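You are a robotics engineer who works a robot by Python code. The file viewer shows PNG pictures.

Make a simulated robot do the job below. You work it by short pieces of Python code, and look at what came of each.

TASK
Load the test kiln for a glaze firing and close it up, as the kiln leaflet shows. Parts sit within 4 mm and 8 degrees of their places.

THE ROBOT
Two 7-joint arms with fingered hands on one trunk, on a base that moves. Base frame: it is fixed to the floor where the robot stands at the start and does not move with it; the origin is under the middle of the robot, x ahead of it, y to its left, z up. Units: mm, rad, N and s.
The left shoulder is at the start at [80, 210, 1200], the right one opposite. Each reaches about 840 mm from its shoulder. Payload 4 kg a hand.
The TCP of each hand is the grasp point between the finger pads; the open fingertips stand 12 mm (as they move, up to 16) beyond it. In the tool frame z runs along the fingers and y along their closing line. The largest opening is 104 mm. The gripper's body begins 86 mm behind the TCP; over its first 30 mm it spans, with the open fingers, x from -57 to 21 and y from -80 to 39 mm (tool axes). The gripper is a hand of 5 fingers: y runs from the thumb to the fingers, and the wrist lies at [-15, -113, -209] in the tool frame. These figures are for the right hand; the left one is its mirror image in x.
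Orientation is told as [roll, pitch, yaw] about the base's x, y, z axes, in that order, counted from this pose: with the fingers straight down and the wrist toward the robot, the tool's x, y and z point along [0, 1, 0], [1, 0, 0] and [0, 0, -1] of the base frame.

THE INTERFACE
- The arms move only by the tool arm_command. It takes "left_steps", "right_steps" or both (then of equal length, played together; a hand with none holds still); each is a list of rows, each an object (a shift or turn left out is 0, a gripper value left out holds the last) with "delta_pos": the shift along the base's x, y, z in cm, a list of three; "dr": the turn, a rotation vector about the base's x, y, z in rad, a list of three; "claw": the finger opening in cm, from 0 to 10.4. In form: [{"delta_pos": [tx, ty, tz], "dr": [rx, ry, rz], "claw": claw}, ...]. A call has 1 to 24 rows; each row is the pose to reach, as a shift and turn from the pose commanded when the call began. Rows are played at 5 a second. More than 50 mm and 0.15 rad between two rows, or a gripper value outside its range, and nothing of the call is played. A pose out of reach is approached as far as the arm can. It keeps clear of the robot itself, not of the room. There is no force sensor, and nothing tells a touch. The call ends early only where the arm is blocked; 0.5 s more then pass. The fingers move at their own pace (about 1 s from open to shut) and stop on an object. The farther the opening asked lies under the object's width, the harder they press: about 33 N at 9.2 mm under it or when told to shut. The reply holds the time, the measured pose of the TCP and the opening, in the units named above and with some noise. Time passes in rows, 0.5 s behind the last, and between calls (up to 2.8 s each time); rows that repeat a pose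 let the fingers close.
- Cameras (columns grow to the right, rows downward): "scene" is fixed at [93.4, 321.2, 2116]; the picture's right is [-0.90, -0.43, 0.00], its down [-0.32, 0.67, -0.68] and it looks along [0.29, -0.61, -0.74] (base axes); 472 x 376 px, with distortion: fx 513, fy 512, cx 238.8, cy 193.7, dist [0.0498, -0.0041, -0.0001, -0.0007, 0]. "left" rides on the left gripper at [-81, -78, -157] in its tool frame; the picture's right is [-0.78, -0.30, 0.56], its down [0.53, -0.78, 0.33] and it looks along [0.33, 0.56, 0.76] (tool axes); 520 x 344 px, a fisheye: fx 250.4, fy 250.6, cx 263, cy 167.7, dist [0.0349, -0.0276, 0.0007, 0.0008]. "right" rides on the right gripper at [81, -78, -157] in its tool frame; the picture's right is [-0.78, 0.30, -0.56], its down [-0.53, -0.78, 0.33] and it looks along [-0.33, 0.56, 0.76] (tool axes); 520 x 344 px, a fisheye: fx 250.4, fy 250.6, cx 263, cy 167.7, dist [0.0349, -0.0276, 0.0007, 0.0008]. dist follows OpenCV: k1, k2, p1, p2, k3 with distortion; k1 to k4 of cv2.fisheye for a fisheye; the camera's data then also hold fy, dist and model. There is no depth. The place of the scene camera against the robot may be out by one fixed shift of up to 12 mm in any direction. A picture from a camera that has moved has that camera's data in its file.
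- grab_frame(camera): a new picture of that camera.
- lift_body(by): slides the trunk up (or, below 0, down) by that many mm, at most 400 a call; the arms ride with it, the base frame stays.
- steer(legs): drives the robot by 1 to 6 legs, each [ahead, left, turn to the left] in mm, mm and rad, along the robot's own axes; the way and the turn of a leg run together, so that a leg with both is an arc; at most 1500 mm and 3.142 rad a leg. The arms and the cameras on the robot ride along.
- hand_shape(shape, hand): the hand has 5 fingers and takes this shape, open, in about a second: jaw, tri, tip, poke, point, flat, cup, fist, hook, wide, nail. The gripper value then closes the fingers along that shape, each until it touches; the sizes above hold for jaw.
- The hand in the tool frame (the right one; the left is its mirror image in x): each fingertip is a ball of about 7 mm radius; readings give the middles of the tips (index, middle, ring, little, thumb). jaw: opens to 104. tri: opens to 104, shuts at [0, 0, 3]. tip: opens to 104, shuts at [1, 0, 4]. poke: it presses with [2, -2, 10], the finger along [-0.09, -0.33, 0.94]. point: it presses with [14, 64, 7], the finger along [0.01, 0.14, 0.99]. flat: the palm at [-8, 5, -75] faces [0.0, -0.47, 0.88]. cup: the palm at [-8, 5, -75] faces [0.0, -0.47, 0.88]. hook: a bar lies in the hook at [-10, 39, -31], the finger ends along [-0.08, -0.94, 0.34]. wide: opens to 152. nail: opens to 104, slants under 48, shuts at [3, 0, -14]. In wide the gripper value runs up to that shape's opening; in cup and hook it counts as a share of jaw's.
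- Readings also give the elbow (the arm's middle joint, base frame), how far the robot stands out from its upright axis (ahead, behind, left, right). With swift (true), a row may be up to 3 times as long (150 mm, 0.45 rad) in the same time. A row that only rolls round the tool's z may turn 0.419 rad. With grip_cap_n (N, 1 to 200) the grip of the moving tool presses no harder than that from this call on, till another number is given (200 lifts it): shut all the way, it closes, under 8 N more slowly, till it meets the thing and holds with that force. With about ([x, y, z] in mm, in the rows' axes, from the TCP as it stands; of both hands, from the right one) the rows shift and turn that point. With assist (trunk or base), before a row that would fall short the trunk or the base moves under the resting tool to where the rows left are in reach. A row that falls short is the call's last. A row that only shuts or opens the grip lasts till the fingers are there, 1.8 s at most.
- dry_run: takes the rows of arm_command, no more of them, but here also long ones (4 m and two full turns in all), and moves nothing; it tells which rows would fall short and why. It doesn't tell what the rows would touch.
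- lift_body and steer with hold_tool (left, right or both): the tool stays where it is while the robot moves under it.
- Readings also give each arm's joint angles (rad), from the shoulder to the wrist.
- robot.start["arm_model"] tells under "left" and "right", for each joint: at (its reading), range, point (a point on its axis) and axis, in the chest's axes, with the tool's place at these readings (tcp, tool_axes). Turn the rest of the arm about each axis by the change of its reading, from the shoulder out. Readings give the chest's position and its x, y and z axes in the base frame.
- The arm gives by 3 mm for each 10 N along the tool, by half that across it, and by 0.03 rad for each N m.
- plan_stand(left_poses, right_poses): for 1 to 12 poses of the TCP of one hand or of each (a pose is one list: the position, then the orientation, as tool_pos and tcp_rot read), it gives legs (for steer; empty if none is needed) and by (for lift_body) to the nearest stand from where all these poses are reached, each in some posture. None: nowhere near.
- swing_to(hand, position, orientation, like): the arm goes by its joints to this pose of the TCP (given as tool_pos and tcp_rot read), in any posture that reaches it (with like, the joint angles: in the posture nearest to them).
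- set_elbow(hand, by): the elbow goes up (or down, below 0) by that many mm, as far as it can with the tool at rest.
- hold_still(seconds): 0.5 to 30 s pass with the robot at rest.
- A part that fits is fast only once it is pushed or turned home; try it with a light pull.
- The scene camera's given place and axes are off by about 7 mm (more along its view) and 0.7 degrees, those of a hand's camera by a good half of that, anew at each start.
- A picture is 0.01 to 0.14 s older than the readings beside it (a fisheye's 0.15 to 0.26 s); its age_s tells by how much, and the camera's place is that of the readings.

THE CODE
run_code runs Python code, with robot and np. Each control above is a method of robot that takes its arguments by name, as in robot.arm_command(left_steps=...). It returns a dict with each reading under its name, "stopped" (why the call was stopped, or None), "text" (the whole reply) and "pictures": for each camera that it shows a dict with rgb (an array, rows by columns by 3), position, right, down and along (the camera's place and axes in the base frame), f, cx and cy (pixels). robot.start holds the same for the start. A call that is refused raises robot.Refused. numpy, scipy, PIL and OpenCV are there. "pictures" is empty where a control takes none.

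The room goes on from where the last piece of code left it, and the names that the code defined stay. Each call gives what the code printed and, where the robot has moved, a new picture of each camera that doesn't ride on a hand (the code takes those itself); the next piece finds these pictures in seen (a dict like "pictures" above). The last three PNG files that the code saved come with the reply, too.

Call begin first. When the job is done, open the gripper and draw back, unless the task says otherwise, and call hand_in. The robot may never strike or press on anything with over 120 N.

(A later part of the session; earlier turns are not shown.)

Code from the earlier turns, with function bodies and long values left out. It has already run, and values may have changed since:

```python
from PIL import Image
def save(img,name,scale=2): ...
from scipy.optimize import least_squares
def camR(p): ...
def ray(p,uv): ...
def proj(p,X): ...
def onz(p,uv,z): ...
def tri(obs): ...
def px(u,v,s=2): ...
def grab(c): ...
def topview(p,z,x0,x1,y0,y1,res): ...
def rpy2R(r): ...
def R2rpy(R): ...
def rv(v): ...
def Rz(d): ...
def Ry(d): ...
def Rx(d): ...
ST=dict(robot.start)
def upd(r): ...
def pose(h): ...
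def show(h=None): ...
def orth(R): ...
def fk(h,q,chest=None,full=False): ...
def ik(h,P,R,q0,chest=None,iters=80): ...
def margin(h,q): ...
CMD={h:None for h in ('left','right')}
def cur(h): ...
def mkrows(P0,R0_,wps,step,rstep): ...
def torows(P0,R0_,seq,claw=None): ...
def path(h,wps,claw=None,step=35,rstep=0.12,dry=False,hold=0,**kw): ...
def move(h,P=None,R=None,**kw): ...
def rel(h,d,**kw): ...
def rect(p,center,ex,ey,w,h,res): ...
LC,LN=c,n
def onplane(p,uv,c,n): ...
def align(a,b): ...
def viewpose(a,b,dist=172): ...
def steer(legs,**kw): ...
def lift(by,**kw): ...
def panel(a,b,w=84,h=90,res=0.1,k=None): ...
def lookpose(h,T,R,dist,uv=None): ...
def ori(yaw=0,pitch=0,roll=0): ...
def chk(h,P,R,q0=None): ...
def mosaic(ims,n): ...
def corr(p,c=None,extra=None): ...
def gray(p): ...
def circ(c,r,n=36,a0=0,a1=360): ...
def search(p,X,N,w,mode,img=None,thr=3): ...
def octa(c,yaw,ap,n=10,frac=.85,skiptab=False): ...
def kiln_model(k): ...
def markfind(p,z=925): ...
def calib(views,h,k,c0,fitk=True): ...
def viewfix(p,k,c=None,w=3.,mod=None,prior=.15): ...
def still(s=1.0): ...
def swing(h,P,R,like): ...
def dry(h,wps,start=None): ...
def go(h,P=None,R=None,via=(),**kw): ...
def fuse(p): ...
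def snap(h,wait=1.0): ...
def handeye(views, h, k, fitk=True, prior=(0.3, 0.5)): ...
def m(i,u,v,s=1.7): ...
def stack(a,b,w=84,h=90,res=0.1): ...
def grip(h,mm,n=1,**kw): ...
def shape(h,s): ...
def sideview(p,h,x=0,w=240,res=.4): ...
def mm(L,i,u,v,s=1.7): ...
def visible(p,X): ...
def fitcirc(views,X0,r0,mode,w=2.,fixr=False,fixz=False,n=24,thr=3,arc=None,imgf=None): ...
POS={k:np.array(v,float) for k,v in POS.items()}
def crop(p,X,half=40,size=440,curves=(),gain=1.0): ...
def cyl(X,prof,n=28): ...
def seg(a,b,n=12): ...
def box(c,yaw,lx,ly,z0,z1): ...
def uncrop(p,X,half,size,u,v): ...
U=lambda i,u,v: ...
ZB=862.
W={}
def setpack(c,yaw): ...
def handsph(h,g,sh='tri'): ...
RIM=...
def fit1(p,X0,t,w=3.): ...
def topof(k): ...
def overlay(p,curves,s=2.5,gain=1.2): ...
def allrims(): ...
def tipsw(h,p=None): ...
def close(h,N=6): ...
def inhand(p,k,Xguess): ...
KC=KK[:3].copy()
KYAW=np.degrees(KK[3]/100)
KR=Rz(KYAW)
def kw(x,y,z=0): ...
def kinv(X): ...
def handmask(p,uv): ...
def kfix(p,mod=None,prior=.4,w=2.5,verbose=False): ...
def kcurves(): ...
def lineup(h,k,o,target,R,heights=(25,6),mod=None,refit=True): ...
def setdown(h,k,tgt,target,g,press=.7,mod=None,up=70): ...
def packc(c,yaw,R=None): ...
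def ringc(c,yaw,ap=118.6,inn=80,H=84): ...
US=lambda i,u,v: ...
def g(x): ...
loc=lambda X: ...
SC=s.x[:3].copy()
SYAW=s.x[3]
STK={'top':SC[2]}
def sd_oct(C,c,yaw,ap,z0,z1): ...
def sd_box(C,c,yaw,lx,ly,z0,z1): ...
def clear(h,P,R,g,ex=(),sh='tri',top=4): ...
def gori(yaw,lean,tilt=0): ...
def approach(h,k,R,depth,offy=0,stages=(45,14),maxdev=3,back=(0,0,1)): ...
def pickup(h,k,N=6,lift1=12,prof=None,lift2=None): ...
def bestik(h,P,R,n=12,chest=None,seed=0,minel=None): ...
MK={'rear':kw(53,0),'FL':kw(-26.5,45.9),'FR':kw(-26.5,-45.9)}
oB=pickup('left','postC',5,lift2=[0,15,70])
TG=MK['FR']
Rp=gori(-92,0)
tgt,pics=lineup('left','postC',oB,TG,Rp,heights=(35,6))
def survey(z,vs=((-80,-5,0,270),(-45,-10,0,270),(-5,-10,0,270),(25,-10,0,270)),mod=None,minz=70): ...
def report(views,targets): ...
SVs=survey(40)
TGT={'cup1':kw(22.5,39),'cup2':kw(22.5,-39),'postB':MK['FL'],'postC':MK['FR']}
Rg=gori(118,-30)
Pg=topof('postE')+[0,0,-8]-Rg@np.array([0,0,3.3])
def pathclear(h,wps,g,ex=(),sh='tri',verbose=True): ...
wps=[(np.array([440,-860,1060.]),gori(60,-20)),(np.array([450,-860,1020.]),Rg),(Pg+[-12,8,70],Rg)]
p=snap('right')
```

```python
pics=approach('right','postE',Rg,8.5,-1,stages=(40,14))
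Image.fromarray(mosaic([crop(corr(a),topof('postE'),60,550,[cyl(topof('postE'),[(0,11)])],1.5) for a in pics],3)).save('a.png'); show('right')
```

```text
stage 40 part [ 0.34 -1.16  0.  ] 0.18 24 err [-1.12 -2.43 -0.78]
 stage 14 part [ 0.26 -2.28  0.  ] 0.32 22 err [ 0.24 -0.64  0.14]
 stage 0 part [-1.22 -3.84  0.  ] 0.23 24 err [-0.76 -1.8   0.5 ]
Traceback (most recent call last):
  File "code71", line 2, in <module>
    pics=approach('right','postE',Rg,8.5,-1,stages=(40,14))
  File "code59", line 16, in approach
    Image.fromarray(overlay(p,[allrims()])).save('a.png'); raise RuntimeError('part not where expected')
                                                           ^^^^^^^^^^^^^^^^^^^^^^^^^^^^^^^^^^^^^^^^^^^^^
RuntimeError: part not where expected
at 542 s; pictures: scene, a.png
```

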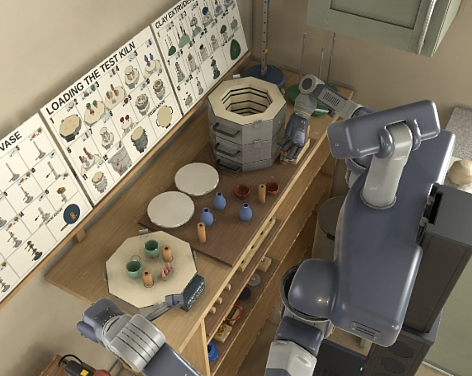

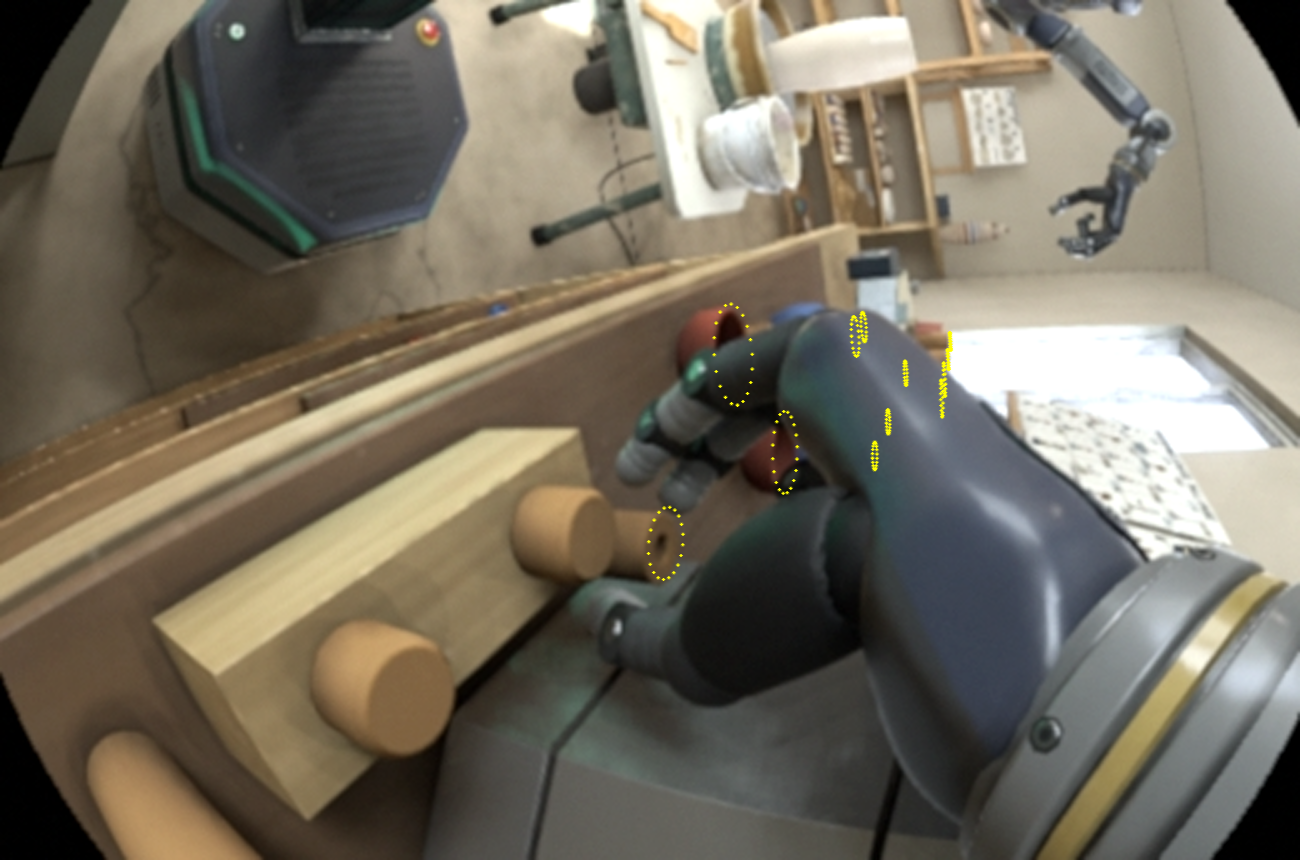

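```python
RIM['postS']=(48,3.9,'up',3); RIM['postT']=(72,3.9,'up',3)
_fit1=fit1
def fit1(p,X0,t,w=3.):
    dz=np.array([0,0,-1.1 if t.startswith('post') else 0.])
    X,e,n=_fit1(p,np.array(X0,float)+dz,t,w); return X-dz,e,n
p=snap('right'); X,e,n=fit1(p,topof('postE'),'postS'); print(X-topof('postE'),e,n)
X=(X+topof('postE'))/2
err=X+[0,0,-8.5]-Rg@np.array([0,-1,3.3])-p['T'][0]; print(err)
rel('right',err*.8,step=4)
oE=pickup('right','postE',5,lift2=[-12,10,60])
```

```text
[ 0.07 -2.34  0.  ] 0.36 24
[0.5  0.93 0.5 ]
gap 17.6 [[8.8, 14.3, 3.2], [-9.2, 16.2, 3.8], [-24.8, -5.8, -61.6], [-35.8, -6.9, -67.6], [0.2, -16.2, 3.3]]
[-5.32  0.91 -2.71] [0.99 1.02 0.  ] 0.18 24
[-6.51  0.84 -2.01] 0.21 24 gap 16.2
at 550 s; pictures: scene, a.png
```

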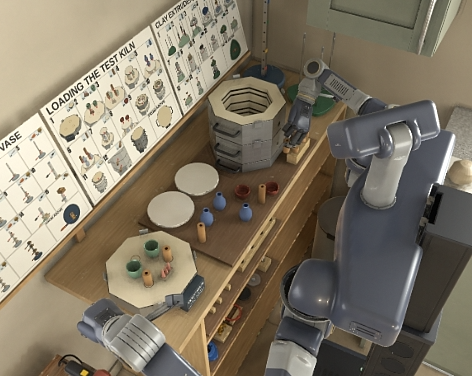

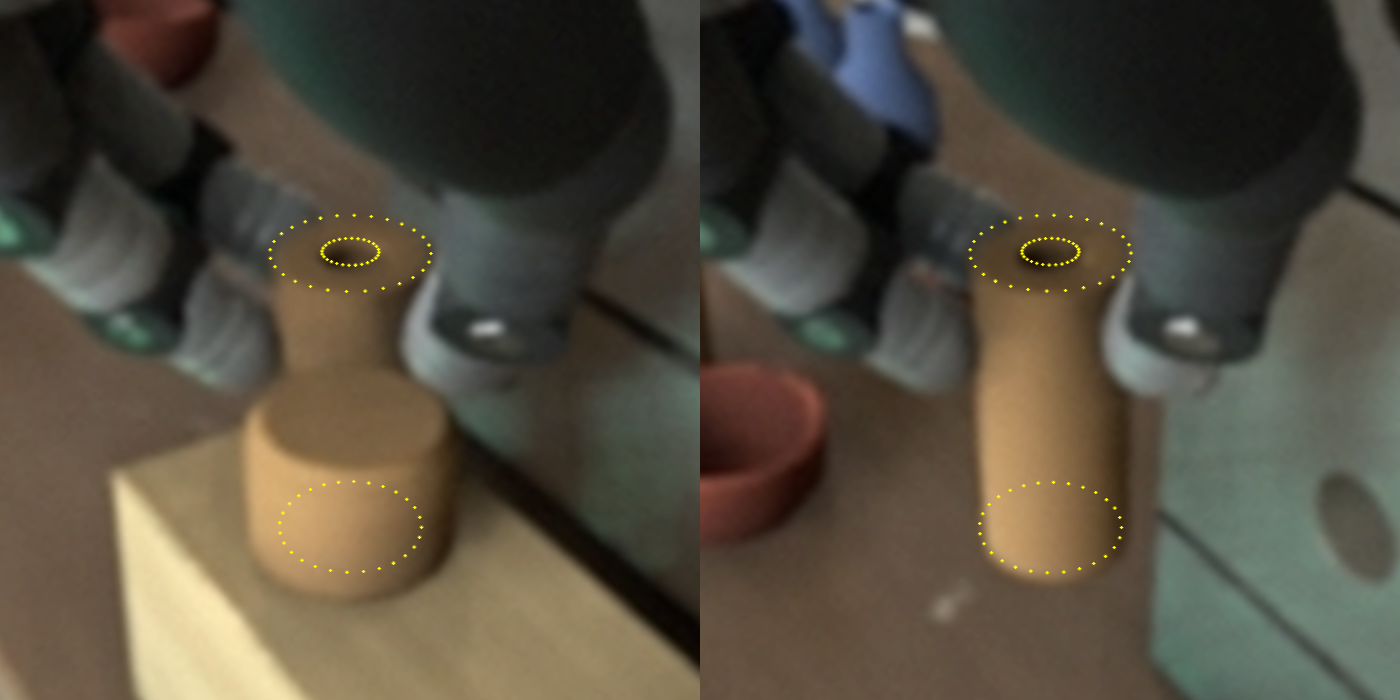

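```python
TMP=np.array([510,-520,ZB]); Rp=gori(50,-30); Pp=TMP+[0,0,48]-Rp@oE
wps=[(np.array([450,-850,1030.]),Rg),(np.array([460,-760,1040.]),gori(60,-30)),(Pp+[0,0,110],Rp),(Pp+[0,0,20],Rp)]
pathclear('right',wps,16,['postE']); print(clear('right',Pp,Rp,34,['postE']))
go('right',wps[-1][0],wps[-1][1],via=wps[:-1],step=25,rstep=.1); show('right')
p=snap('right'); err=Pp+[0,0,20]-p['T'][0]; print(err)
move('right',Pp+err+[0,0,-2.0],step=3); still(.5)
grip('right',34); still(.5); rel('right',[0,0,20],step=6); rel('right',[0,0,50],step=15)
p=snap('right'); X,e,n=fit1(p,TMP+[0,0,48],'postS',w=4); print(X,e,n); W['postE'][0]=X-[0,0,48]
Image.fromarray(overlay(p,[allrims()])).save('a.png')
```

```text
hand (39.3, 'stack', array([ 484., -877.,  990.])) arm (31, 'stack', array([ 484., -877.,  990.])) jmargin 0.03 q [ 0.91  0.92 -1.81  2.29  0.23 -1.43  0.28]
[(28.5, 'board'), (52.3, 'postA'), (60.5, 'vase3'), (77.9, 'vase1')]
right [ 506.  -516.4  924.5] [-30.1   0.1  50.2] gap 16.4 q [ 0.9   0.91 -1.79  2.3   0.23 -1.45  0.27] elb [ 325.2 -828.  1020. ]
base [110.5, -420.8, -0.0] chest [111.7, -418.9, 1199.2] t 557.1
[-0.45 -1.46 -0.16]
[ 509.65 -522.85  910.  ] 0.24 24
at 566 s; pictures: scene, a.png
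```

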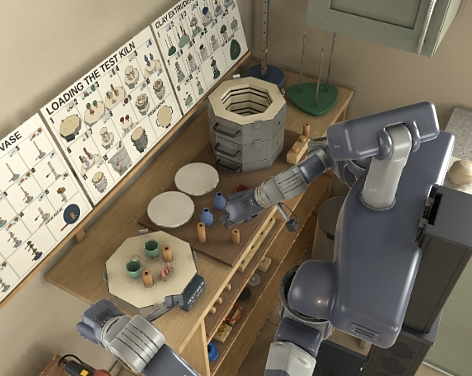

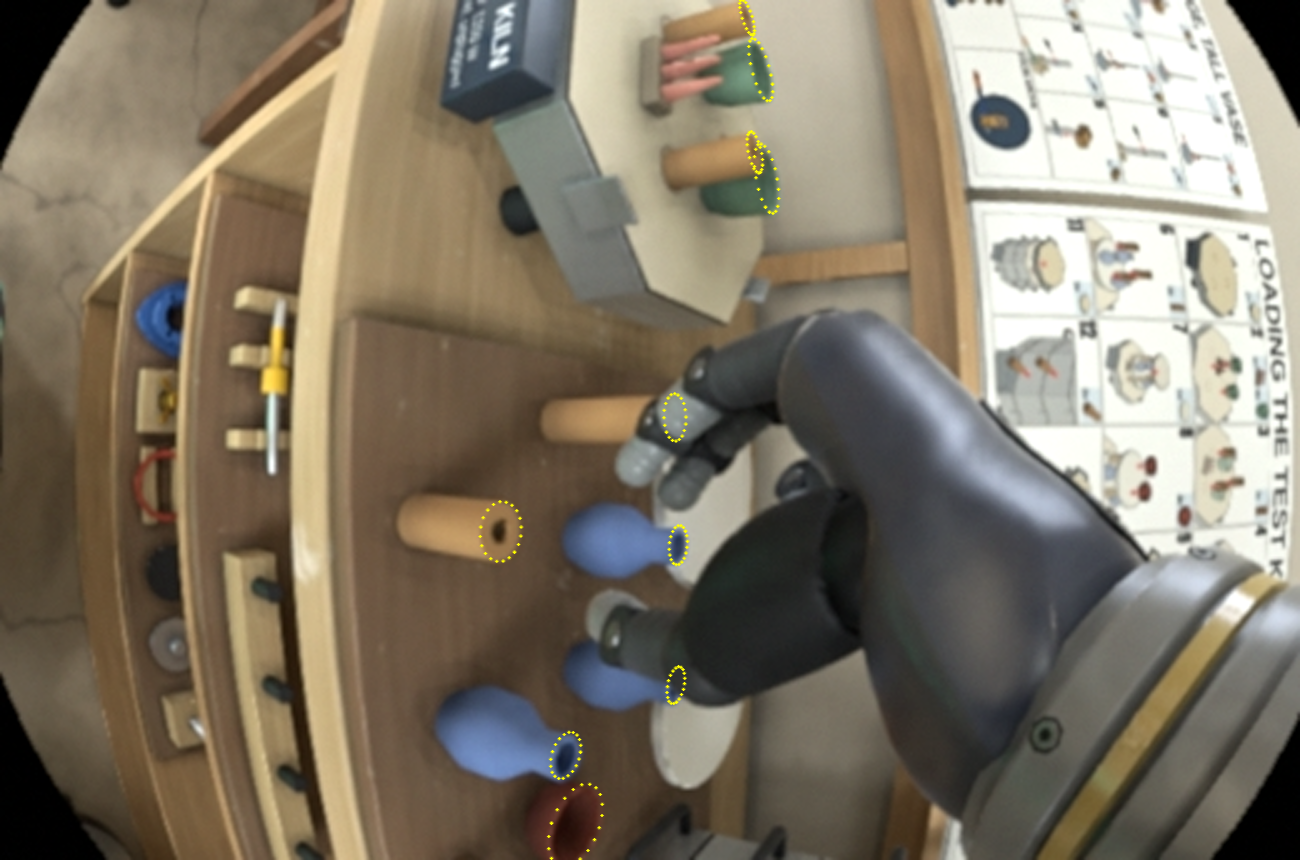

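```python
go('right',[430,-850,1120],gori(30,-10),via=[([480,-620,1060],gori(45,-25))])
grip('left',33)
Rg=gori(-15,0)
go('left',topof('postE')+[0,0,110],Rg,via=[([540,-330,1100],gori(-15,0))])
pics=approach('left','postE',Rg,8.5,-1.5,maxdev=3.5)
oB=pickup('left','postE',5,lift2=[0,0,60])
TG=MK['rear']; Rp=gori(-4,0)
print(clear('left',TG+[0,0,43],Rp,32,['postE']))
go('left',TG+[0,0,130],Rp,via=[([520,-500,1050],gori(-12,0))]); show('left')
tgt,pics=lineup('left','postE',oB,TG,Rp,heights=(35,6))
Image.fromarray(mosaic([crop(corr(a),TG+[0,0,25+s],70,600,[kcurves(),cyl(TG+[0,0,48+s],[(0,11),(-48,11)])],1.2) for a,s in zip(pics,(35,6))],2)).save('b.png')
```

```text
stage 45 part [1.17 1.1  0.  ] 0.19 24 err [1.29 1.67 1.22]
 stage 14 part [0.   1.02 0.  ] 0.07 24 err [ 0.54  0.15 -0.87]
 stage 0 part [0.64 0.83 0.  ] 0.13 24 err [ 0.09  0.4  -0.84]
gap 16.6 [[-9.3, 13.2, 4.5], [8.5, 15.2, 4.1], [24.2, -5.7, -60.3], [35.1, -7.1, -67.4], [0.1, -17.6, 3.6]]
[ 1.2  -0.82 -4.45] [1.53 1.42 0.  ] 0.17 24
[ 1.25 -0.34 -4.45] 0.08 24 gap 15.7
[(11.8, 'cup1'), (12.8, 'cup2'), (32.5, 'kiln'), (46.7, 'postC')]
left [ 715.8 -308.4 1048.5] [-0.1  0.1 -3.8] gap 16.6 q [ 0.55  1.66 -1.49  1.46  1.15 -1.24  0.9 ] elb [ 435.6  -37.8 1231.7]
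base [110.5, -420.8, -0.0] chest [113.0, -421.4, 1212.1] t 587.7
  in hand [ 1.44 -0.16 -4.45] 0.19 24
 height 35 fix (array([ 0.16, -0.26,  0.38]), 81, 0.16) err [0.77 0.9  0.08]
  in hand [ 1.12 -0.87 -4.45] 0.33 23
 height 6 fix (array([ 0.07,  0.05, -0.18]), 70, 0.1) err [0.71 0.32 0.1 ]
at 592 s; pictures: scene, a.png, b.png
```

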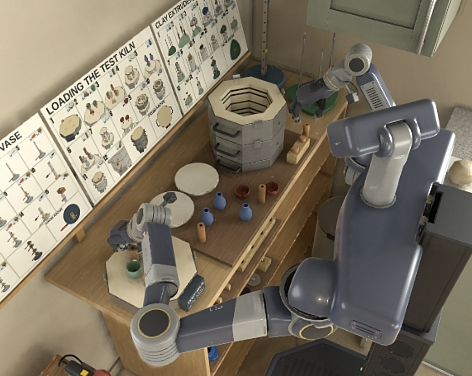

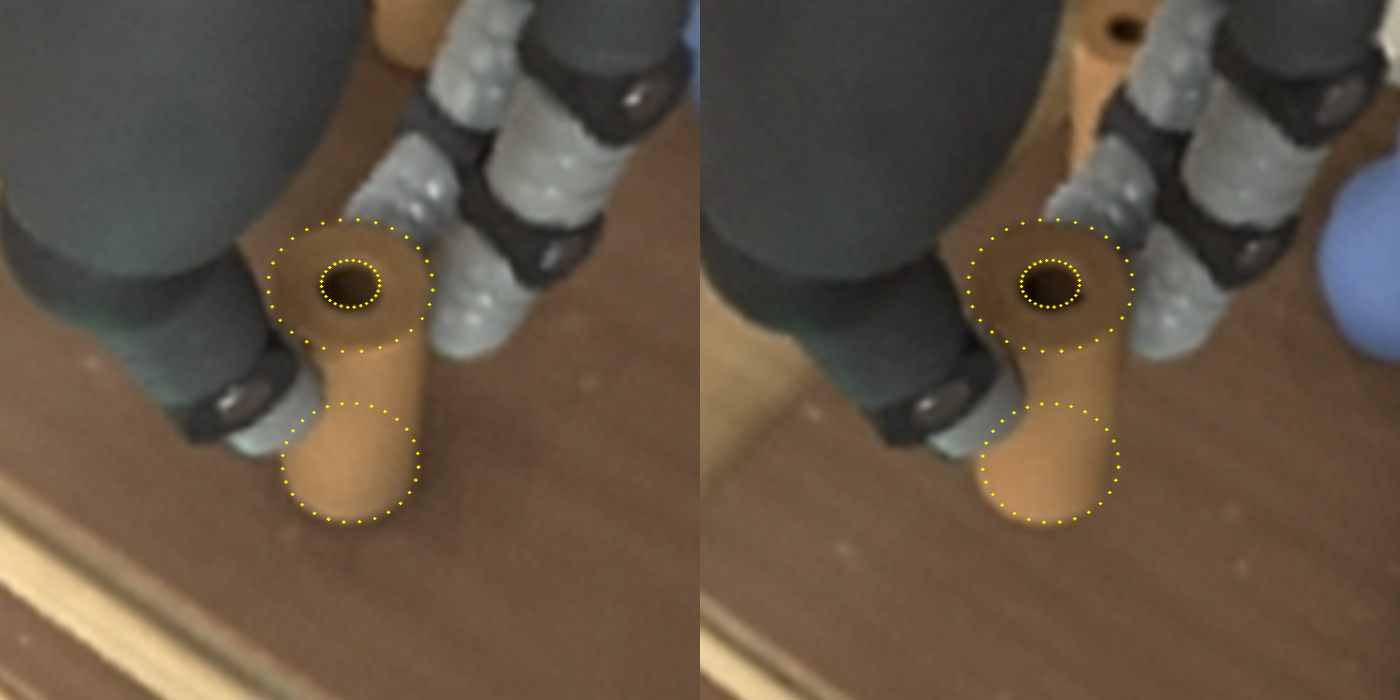

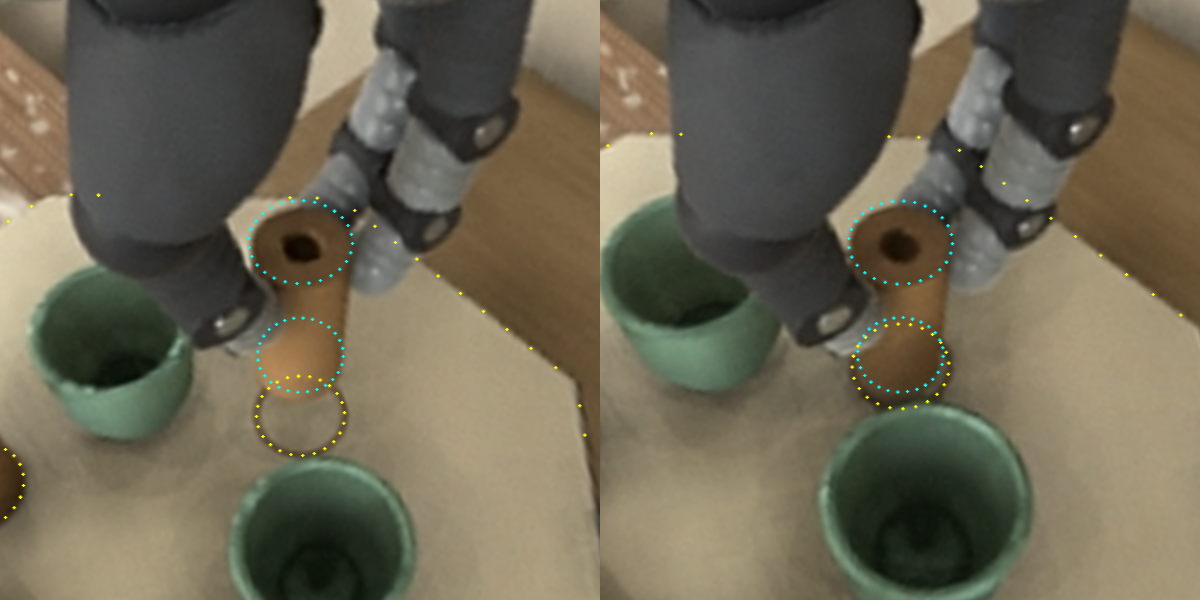

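```python
pa,pb=setdown('left','postE',tgt+[.3,.3,0],TG,32,press=1.2,up=80)
SVs=survey(40)
TGT['postE']=MK['rear']; report(SVs,TGT)
Image.fromarray(mosaic([crop(corr(a),kw(0,0,20),100,700,[kcurves(),allrims(),np.vstack(packc(kw(-53,0),KYAW))],1.1) for a in SVs[1:3]],2)).save('a.png')
# low side views of the shelves on the board
LV=[]
for P,R in [([640,-400,1030],ori(-30,-40,0))]:
    go('left',P,R); LV.append(snap('left'))
Image.fromarray(mosaic([crop(corr(a),[735,-560,880],120,700,[],1.5) for a in LV+[p]],2)).save('b.png')
```

```text
released: off [-0.39  1.13  0.  ] 0.19 24 gap 30.8
clear: off [-0.47  1.04  0.  ] 0.13 24
cup1 off [-0.79 -0.17 -0.05] r 19.1 0.18 4
cup2 off [-1.44 -0.49  0.19] r 19.0 0.19 4
postB off [ 1.1  -1.22 -0.9 ] r 3.9 0.08 4
postC off [ 0.86  0.03 -1.24] r 3.9 0.08 4
postE off [-0.42  0.92 -0.99] r 3.8 0.08 4
at 615 s; pictures: scene, a.png, b.png
```

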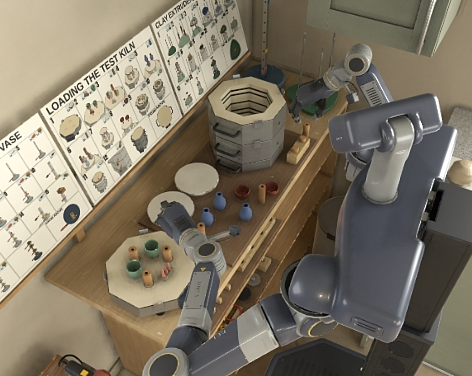

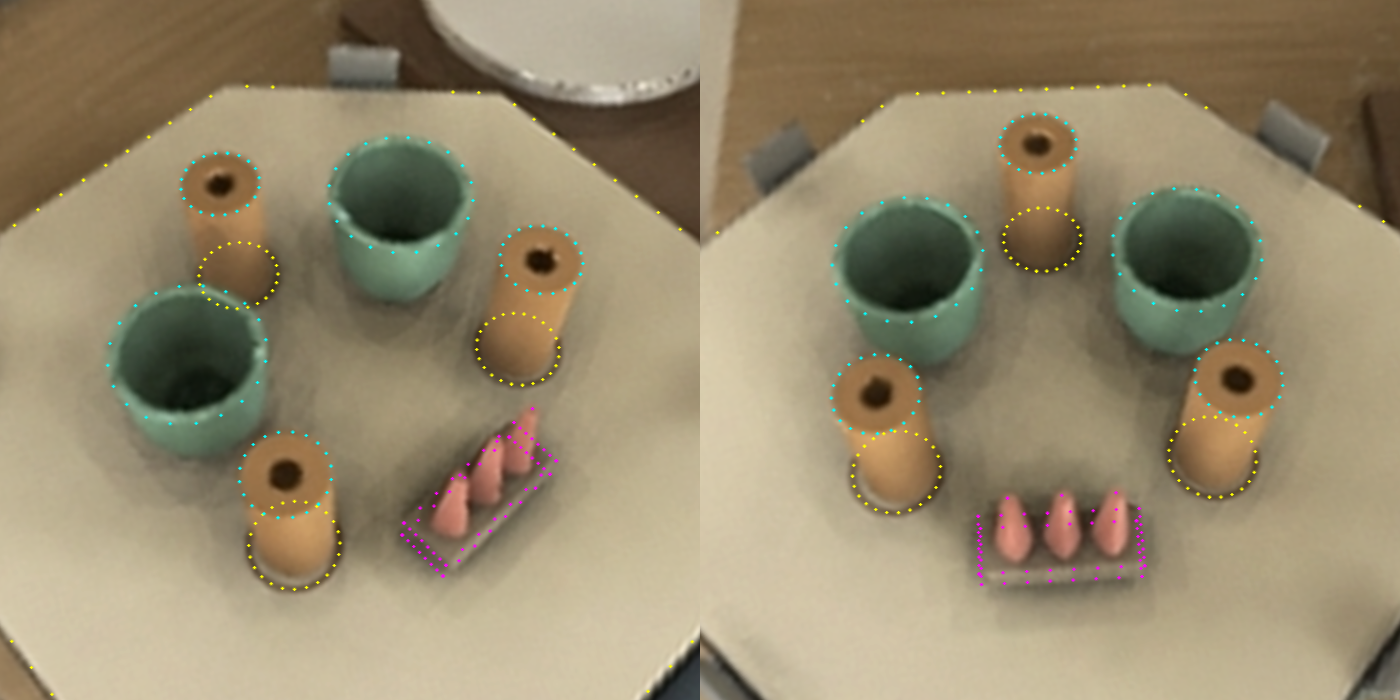

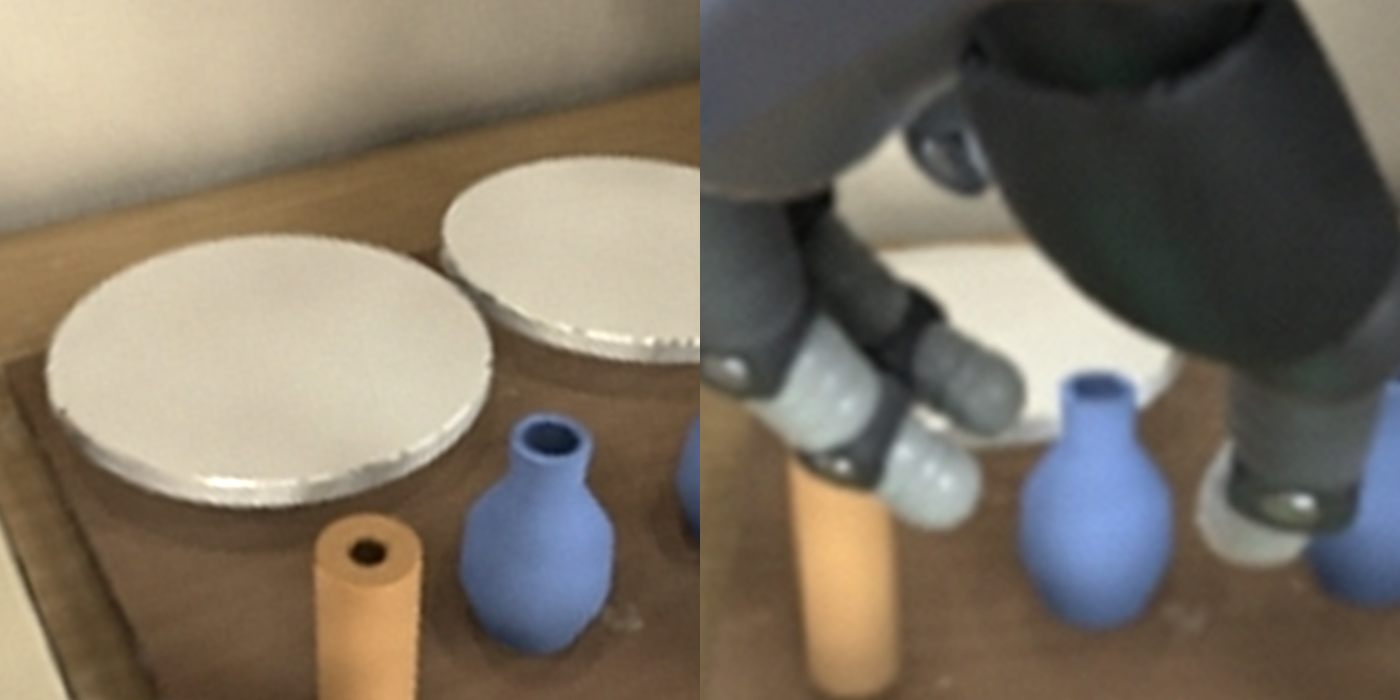

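```python
go('left',[560,-330,1180],ori(-45,-40,-10))
go('right',[530,-650,1130],ori(0,0,0),via=[([470,-780,1150],ori(15,0,0))])
R=ori(-55,-55,-20); P=lookpose('left',[520,-650,1170],R,300,(400,170)); print(P)
go('left',P,R)
shape('right','wide'); ims=[]
for g_ in (152,146,140,134,125,110):
    grip('right',g_)
    p=snap('left',.5); ims.append(sideview(p,'right',3)); print(g_,ST['right_finger_gap'],ST['right_fingertips'])
Image.fromarray(mosaic([im[230:] for im in ims],3)).save('a.png')
```

```text
[ 600.68 -502.8  1201.49]
152 151.7 [[5.9, 82.9, -13.9], [-12.0, 82.5, -12.1], [-27.5, 84.2, -17.2], [-46.0, 77.9, -37.9], [0.1, -83.3, -14.7]]
146 146.1 [[5.9, 80.0, -11.8], [-11.0, 79.9, -9.6], [-27.6, 80.7, -13.8], [-45.7, 76.0, -34.5], [0.1, -81.3, -11.9]]
140 139.5 [[5.4, 77.3, -9.6], [-10.9, 77.3, -7.6], [-26.3, 78.1, -10.6], [-43.8, 72.1, -31.0], [0.2, -78.2, -8.8]]
134 132.3 [[5.5, 72.5, -5.8], [-11.8, 73.3, -4.5], [-26.3, 75.7, -8.8], [-43.0, 69.3, -29.3], [-0.2, -74.8, -6.4]]
125 124.6 [[6.0, 69.1, -2.4], [-11.5, 70.0, -1.4], [-27.1, 70.4, -6.5], [-43.5, 64.1, -24.4], [0.7, -69.7, -4.0]]
110 110.1 [[5.6, 61.3, 0.6], [-10.2, 60.9, 2.3], [-26.9, 61.7, -1.1], [-43.3, 57.2, -18.6], [-1.1, -62.4, -0.5]]
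at 634 s; pictures: scene, a.png
```

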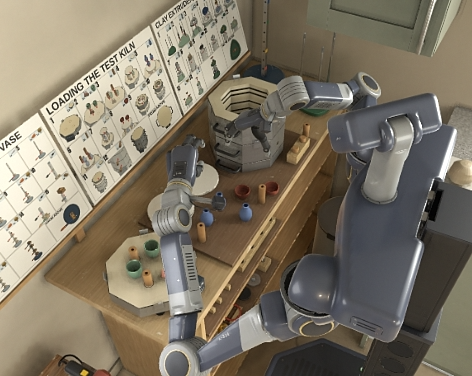

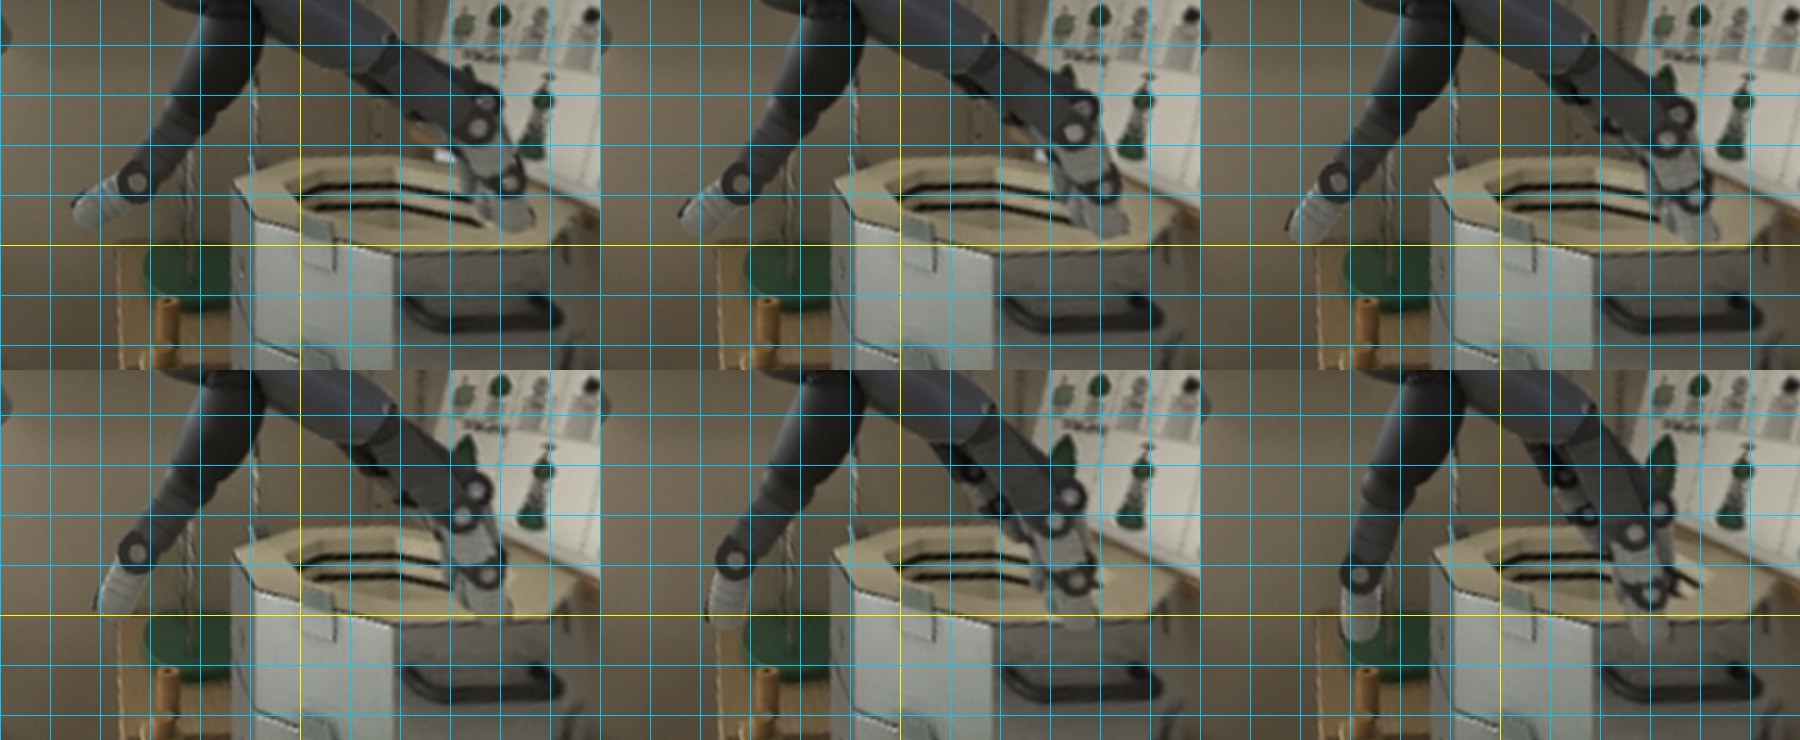

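```python
shape('right','tri')
go('right',[430,-850,1120],gori(30,-10))
go('left',[640,-450,1100],ori(-20,-10,0))
shape('left','wide'); print(ST['left_finger_gap'],ST['left_fingertips'])
def fitdisc(p,X0,w=3.,r=71.5,fitz=False):
    """top face centre from the far silhouette and the lower near silhouette"""
    q=corr(p); x=np.array(X0,float)
    for it in range(3):
        _,N=circ(x,r,72); d=(x+N*r)-q['position']; far=(N*d).sum(1)>0
        off=np.where(far[:,None],0,np.array([0,0,-7.6]))
        m_,n_,ok=search(q,x+N*r+off,N,w if it==0 else 1.3,'down',thr=6); ok&=handmask(p,m_)
        def f(y):
            c=np.array([y[0],y[1],y[2] if fitz else x[2]]); return np.r_[((proj(q,c+N*r+off)-m_)*n_).sum(1)[ok],(y[2]-X0[2])*.01]
        s=least_squares(f,x,loss='cauchy',f_scale=.4); x[:2]=s.x[:2]
        if fitz: x[2]=s.x[2]
    return x,round(float(np.sqrt(np.median(s.fun**2))),2),int(ok.sum())
def discc(X): return cyl(X,[(0,71.8),(-8,71.8)],72)
S1=POS['shelf1'].copy(); Rg=ori(-18,2.5,0)
oS=np.array([4,3.0,-10.])   # shelf top centre in the tool frame
Pg=S1-Rg@oS; print(Pg)
go('left',Pg+[0,0,50],Rg,step=25); p=snap('left'); print(fitdisc(p,S1),fitdisc(p,S1,fitz=True),p['T'][0]-CMD['left'][0]); show('left')
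Image.fromarray(overlay(p,[discc(S1),allrims()])).save('a.png')
```

```text
149.9 [[-5.9, 81.0, -13.1], [10.4, 81.0, -11.4], [28.4, 75.3, -11.9], [46.1, 67.8, -27.5], [0.7, -82.2, -13.0]]
[ 734.2  -534.54  883.14]
(array([ 737.93, -531.83,  893.  ]), 0.14, 36) (array([ 738.08, -531.88,  892.45]), 0.16, 36) [-0.84 -1.28 -0.31]
left [ 734.  -535.9  932.9] [  0.2   2.4 -18.3] gap 151.7 q [-0.13  1.34 -1.39  0.86  0.88 -1.09  0.75] elb [ 480.6 -230.2 1145.2]
base [110.5, -420.8, -0.0] chest [114.1, -421.3, 1217.6] t 644.0
at 644 s; pictures: scene, a.png
```

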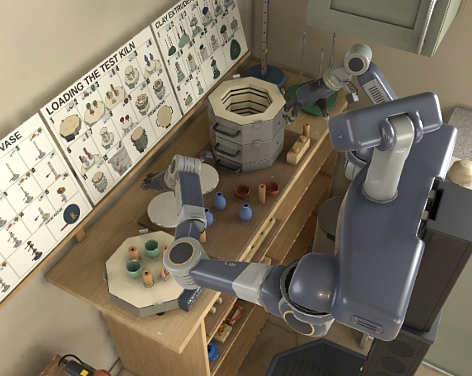

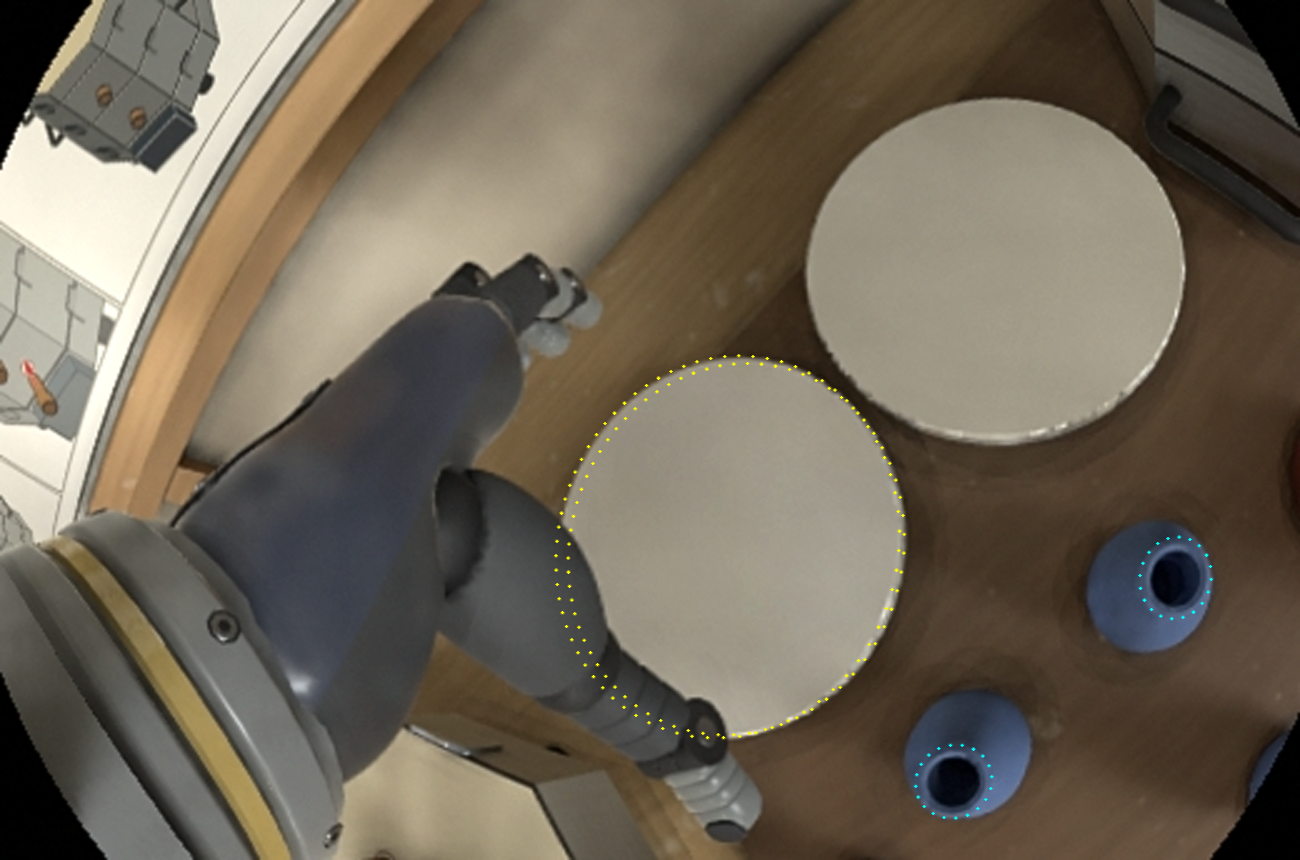

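```python
S1=np.array([738.2,-531.8,893]); 
tgt=CMD['left'][0]+(S1-Rg@np.array([4,1.5,-10.])+[0,0,50]-p['T'][0])-[0,0,50]
move('left',tgt+[0,0,15],step=10); p=snap('left',.7); X,e,n=fitdisc(p,S1); err=X-Rg@np.array([4,1.5,-10.])+[0,0,15]-p['T'][0]; print(X,e,n,err); tgt+=err*.6
move('left',tgt,step=4); p=snap('left',.7); X,e,n=fitdisc(p,S1); print(X,e,n,p['T'][1].T@(X-p['T'][0]))
rel('left',-Rg[:,1]*1.5,step=2); p0=snap('left',.7); X,e,n=fitdisc(p0,S1); print(X,e,n,p0['T'][1].T@(X-p0['T'][0]),ST['left_fingertips'])
Image.fromarray(overlay(p0,[discc(X),allrims()])).save('a.png')
close('left',14)
pa=snap('left',.7); X,e,n=fitdisc(pa,S1); print(X,e,n,pa['T'][1].T@(X-pa['T'][0]),fitdisc(pa,S1,fitz=True))
Image.fromarray(overlay(pa,[discc(X),allrims()])).save('b.png')
```

```text
[ 737.07 -531.39  893.  ] 0.17 36 [-0.78  0.67 -0.51]
[ 738.13 -531.08  893.  ] 0.17 43 [ 3.49  1.76 -9.85]
[ 737.81 -531.44  893.  ] 0.3 42 [  3.42   2.28 -10.18] [[-6.3, 82.7, -14.3], [10.6, 82.9, -13.2], [27.5, 83.5, -16.6], [45.4, 75.9, -35.9], [0.0, -84.1, -15.4]]
gap 140.8 [[-5.9, 76.6, -10.1], [11.4, 76.6, -8.6], [28.3, 74.1, -7.6], [43.1, 69.6, -28.4], [-0.7, -74.3, -7.0]]
[ 735.82 -531.07  893.  ] 0.25 40 [ 3.28  0.32 -9.44] (array([ 736.08, -531.01,  891.81]), 0.16, 41)
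at 652 s; pictures: scene, a.png, b.png
```

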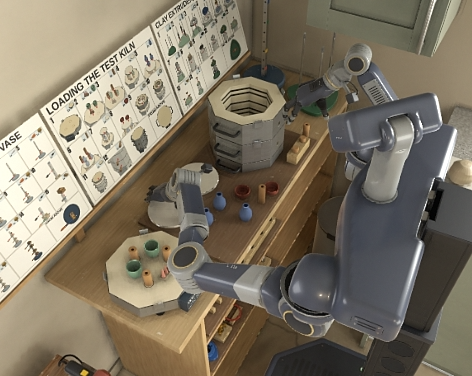

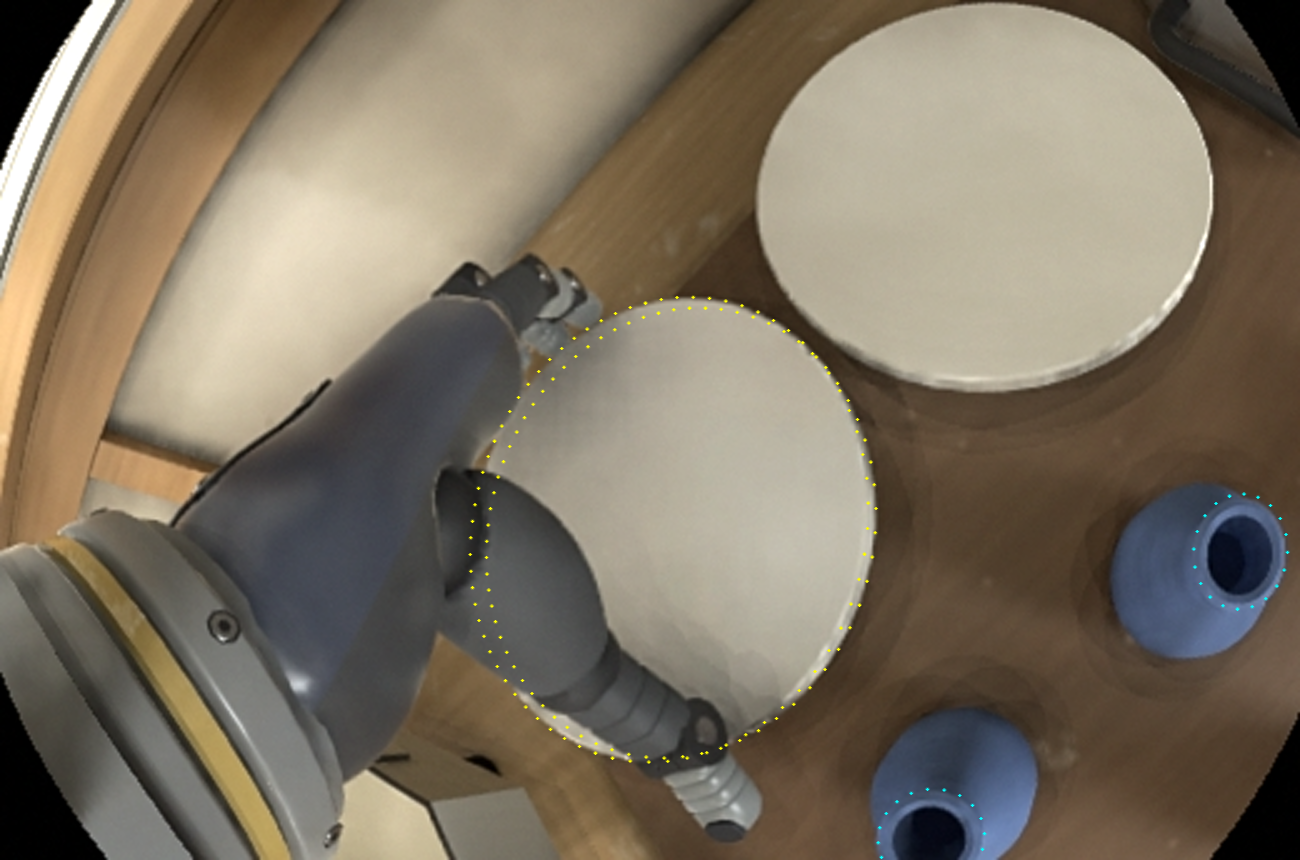

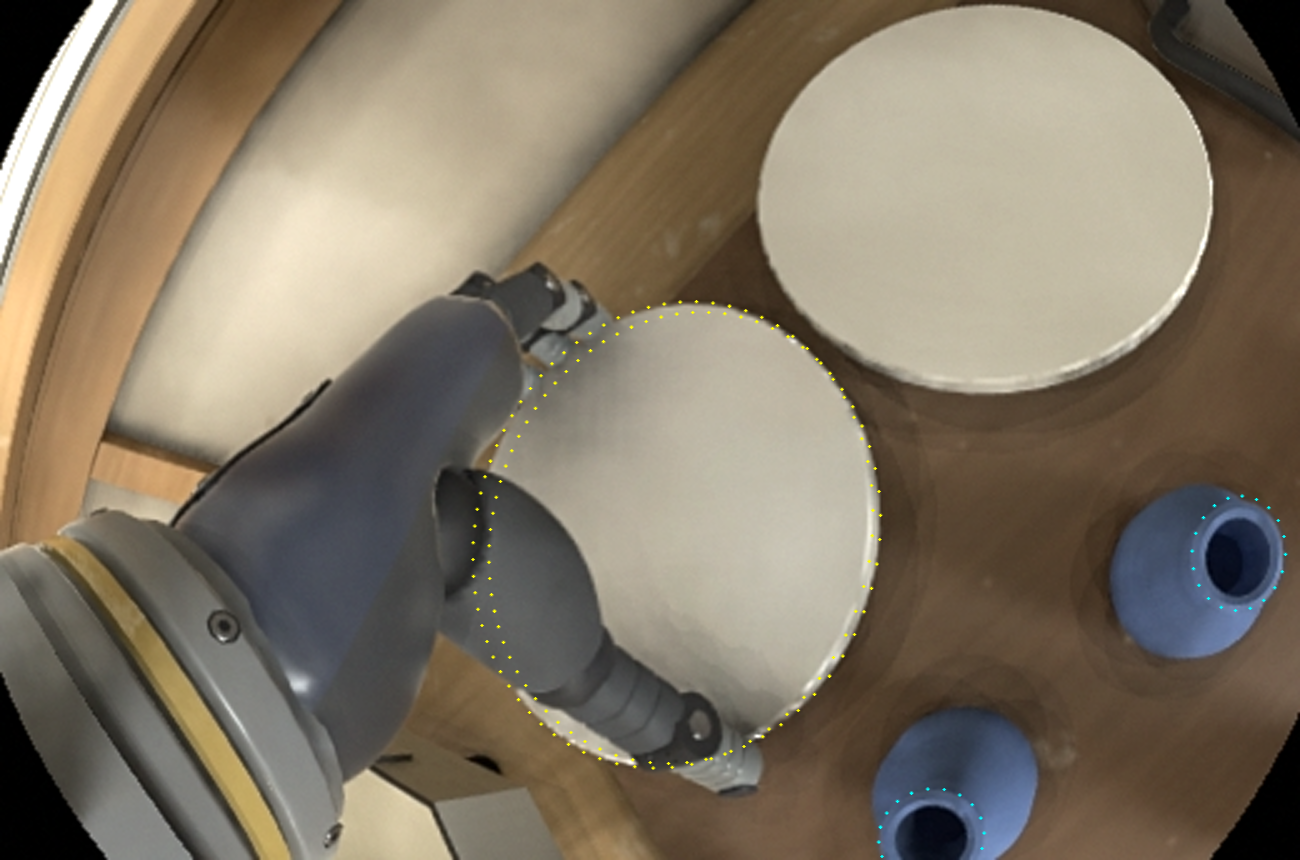

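```python
def fitdisc5(p,X0,tilt0=(0,0),w=3.,r=71.6,th=7.6):
    q=corr(p); x=np.r_[X0,tilt0].astype(float); _,N0=circ([0,0,0],r,120)
    def pts(y,far):
        Rm=Rx(y[3])@Ry(y[4]); return (N0*r+np.where(far[:,None],0,np.array([0,0,-th])))@Rm.T+y[:3],N0@Rm.T
    for it in range(3):
        far=(N0*((x[:3]+N0*r)-q['position'])).sum(1)>0
        X,N=pts(x,far); m_,n_,ok=search(q,X,N,w if it==0 else 1.2,'down',thr=6); ok&=handmask(p,m_)
        s=least_squares(lambda y:np.r_[((proj(q,pts(y,far)[0])-m_)*n_).sum(1)[ok],y[3:]*.05],x,loss='cauchy',f_scale=.3); x=s.x
    T,R=p['T']
    return x,R.T@(x[:3]-T),round(float(np.sqrt(np.median(s.fun**2))),2),int(ok.sum())
print(fitdisc5(p0,S1)); xa=fitdisc5(pa,X); print(xa)
rel('left',[0,0,6],step=2)
for i in range(3):
    pb=snap('left',1 if i==0 else 4); xb=fitdisc5(pb,xa[0][:3]+[0,0,5]); print(xb,ST['left_finger_gap'],ST['left_fingertips'])
Image.fromarray(overlay(pb,[discc(xb[0][:3]),allrims()])).save('b.png')
```

```text
(array([ 738.06, -531.38,  892.1 ,   -0.15,    0.15]), array([ 3.55,  2.53, -9.29]), 0.08, 69)
(array([ 736.26, -530.97,  891.55,    0.13,    0.1 ]), array([ 3.5 ,  0.76, -8.01]), 0.08, 68)
(array([ 729.84, -528.14,  893.8 ,   -1.13,   -3.26]), array([ 4.04, -6.26,  0.8 ]), 0.14, 81) 125.7 [[-6.2, 68.8, -4.7], [10.8, 70.1, -3.3], [28.2, 68.1, -5.5], [43.1, 63.0, -23.9], [-0.1, -59.0, -0.4]]
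(array([ 721.29, -526.43,  891.23,    0.23,   -1.88]), array([  4.09, -15.96,   7.29]), 0.09, 28) 100.2 [[-7.1, 59.9, 1.1], [10.2, 60.2, 4.4], [27.7, 61.6, -1.8], [42.3, 51.5, -17.1], [0.2, -54.1, 3.1]]
(array([ 720.7 , -526.34,  891.37,    0.11,   -2.64]), array([  3.98, -16.43,   7.22]), 0.1, 31) 100.2 [[-7.1, 59.9, 1.1], [10.2, 60.2, 4.4], [27.7, 61.6, -1.8], [42.3, 51.5, -17.1], [0.0, -52.7, 4.4]]
at 662 s; pictures: scene, b.png
```

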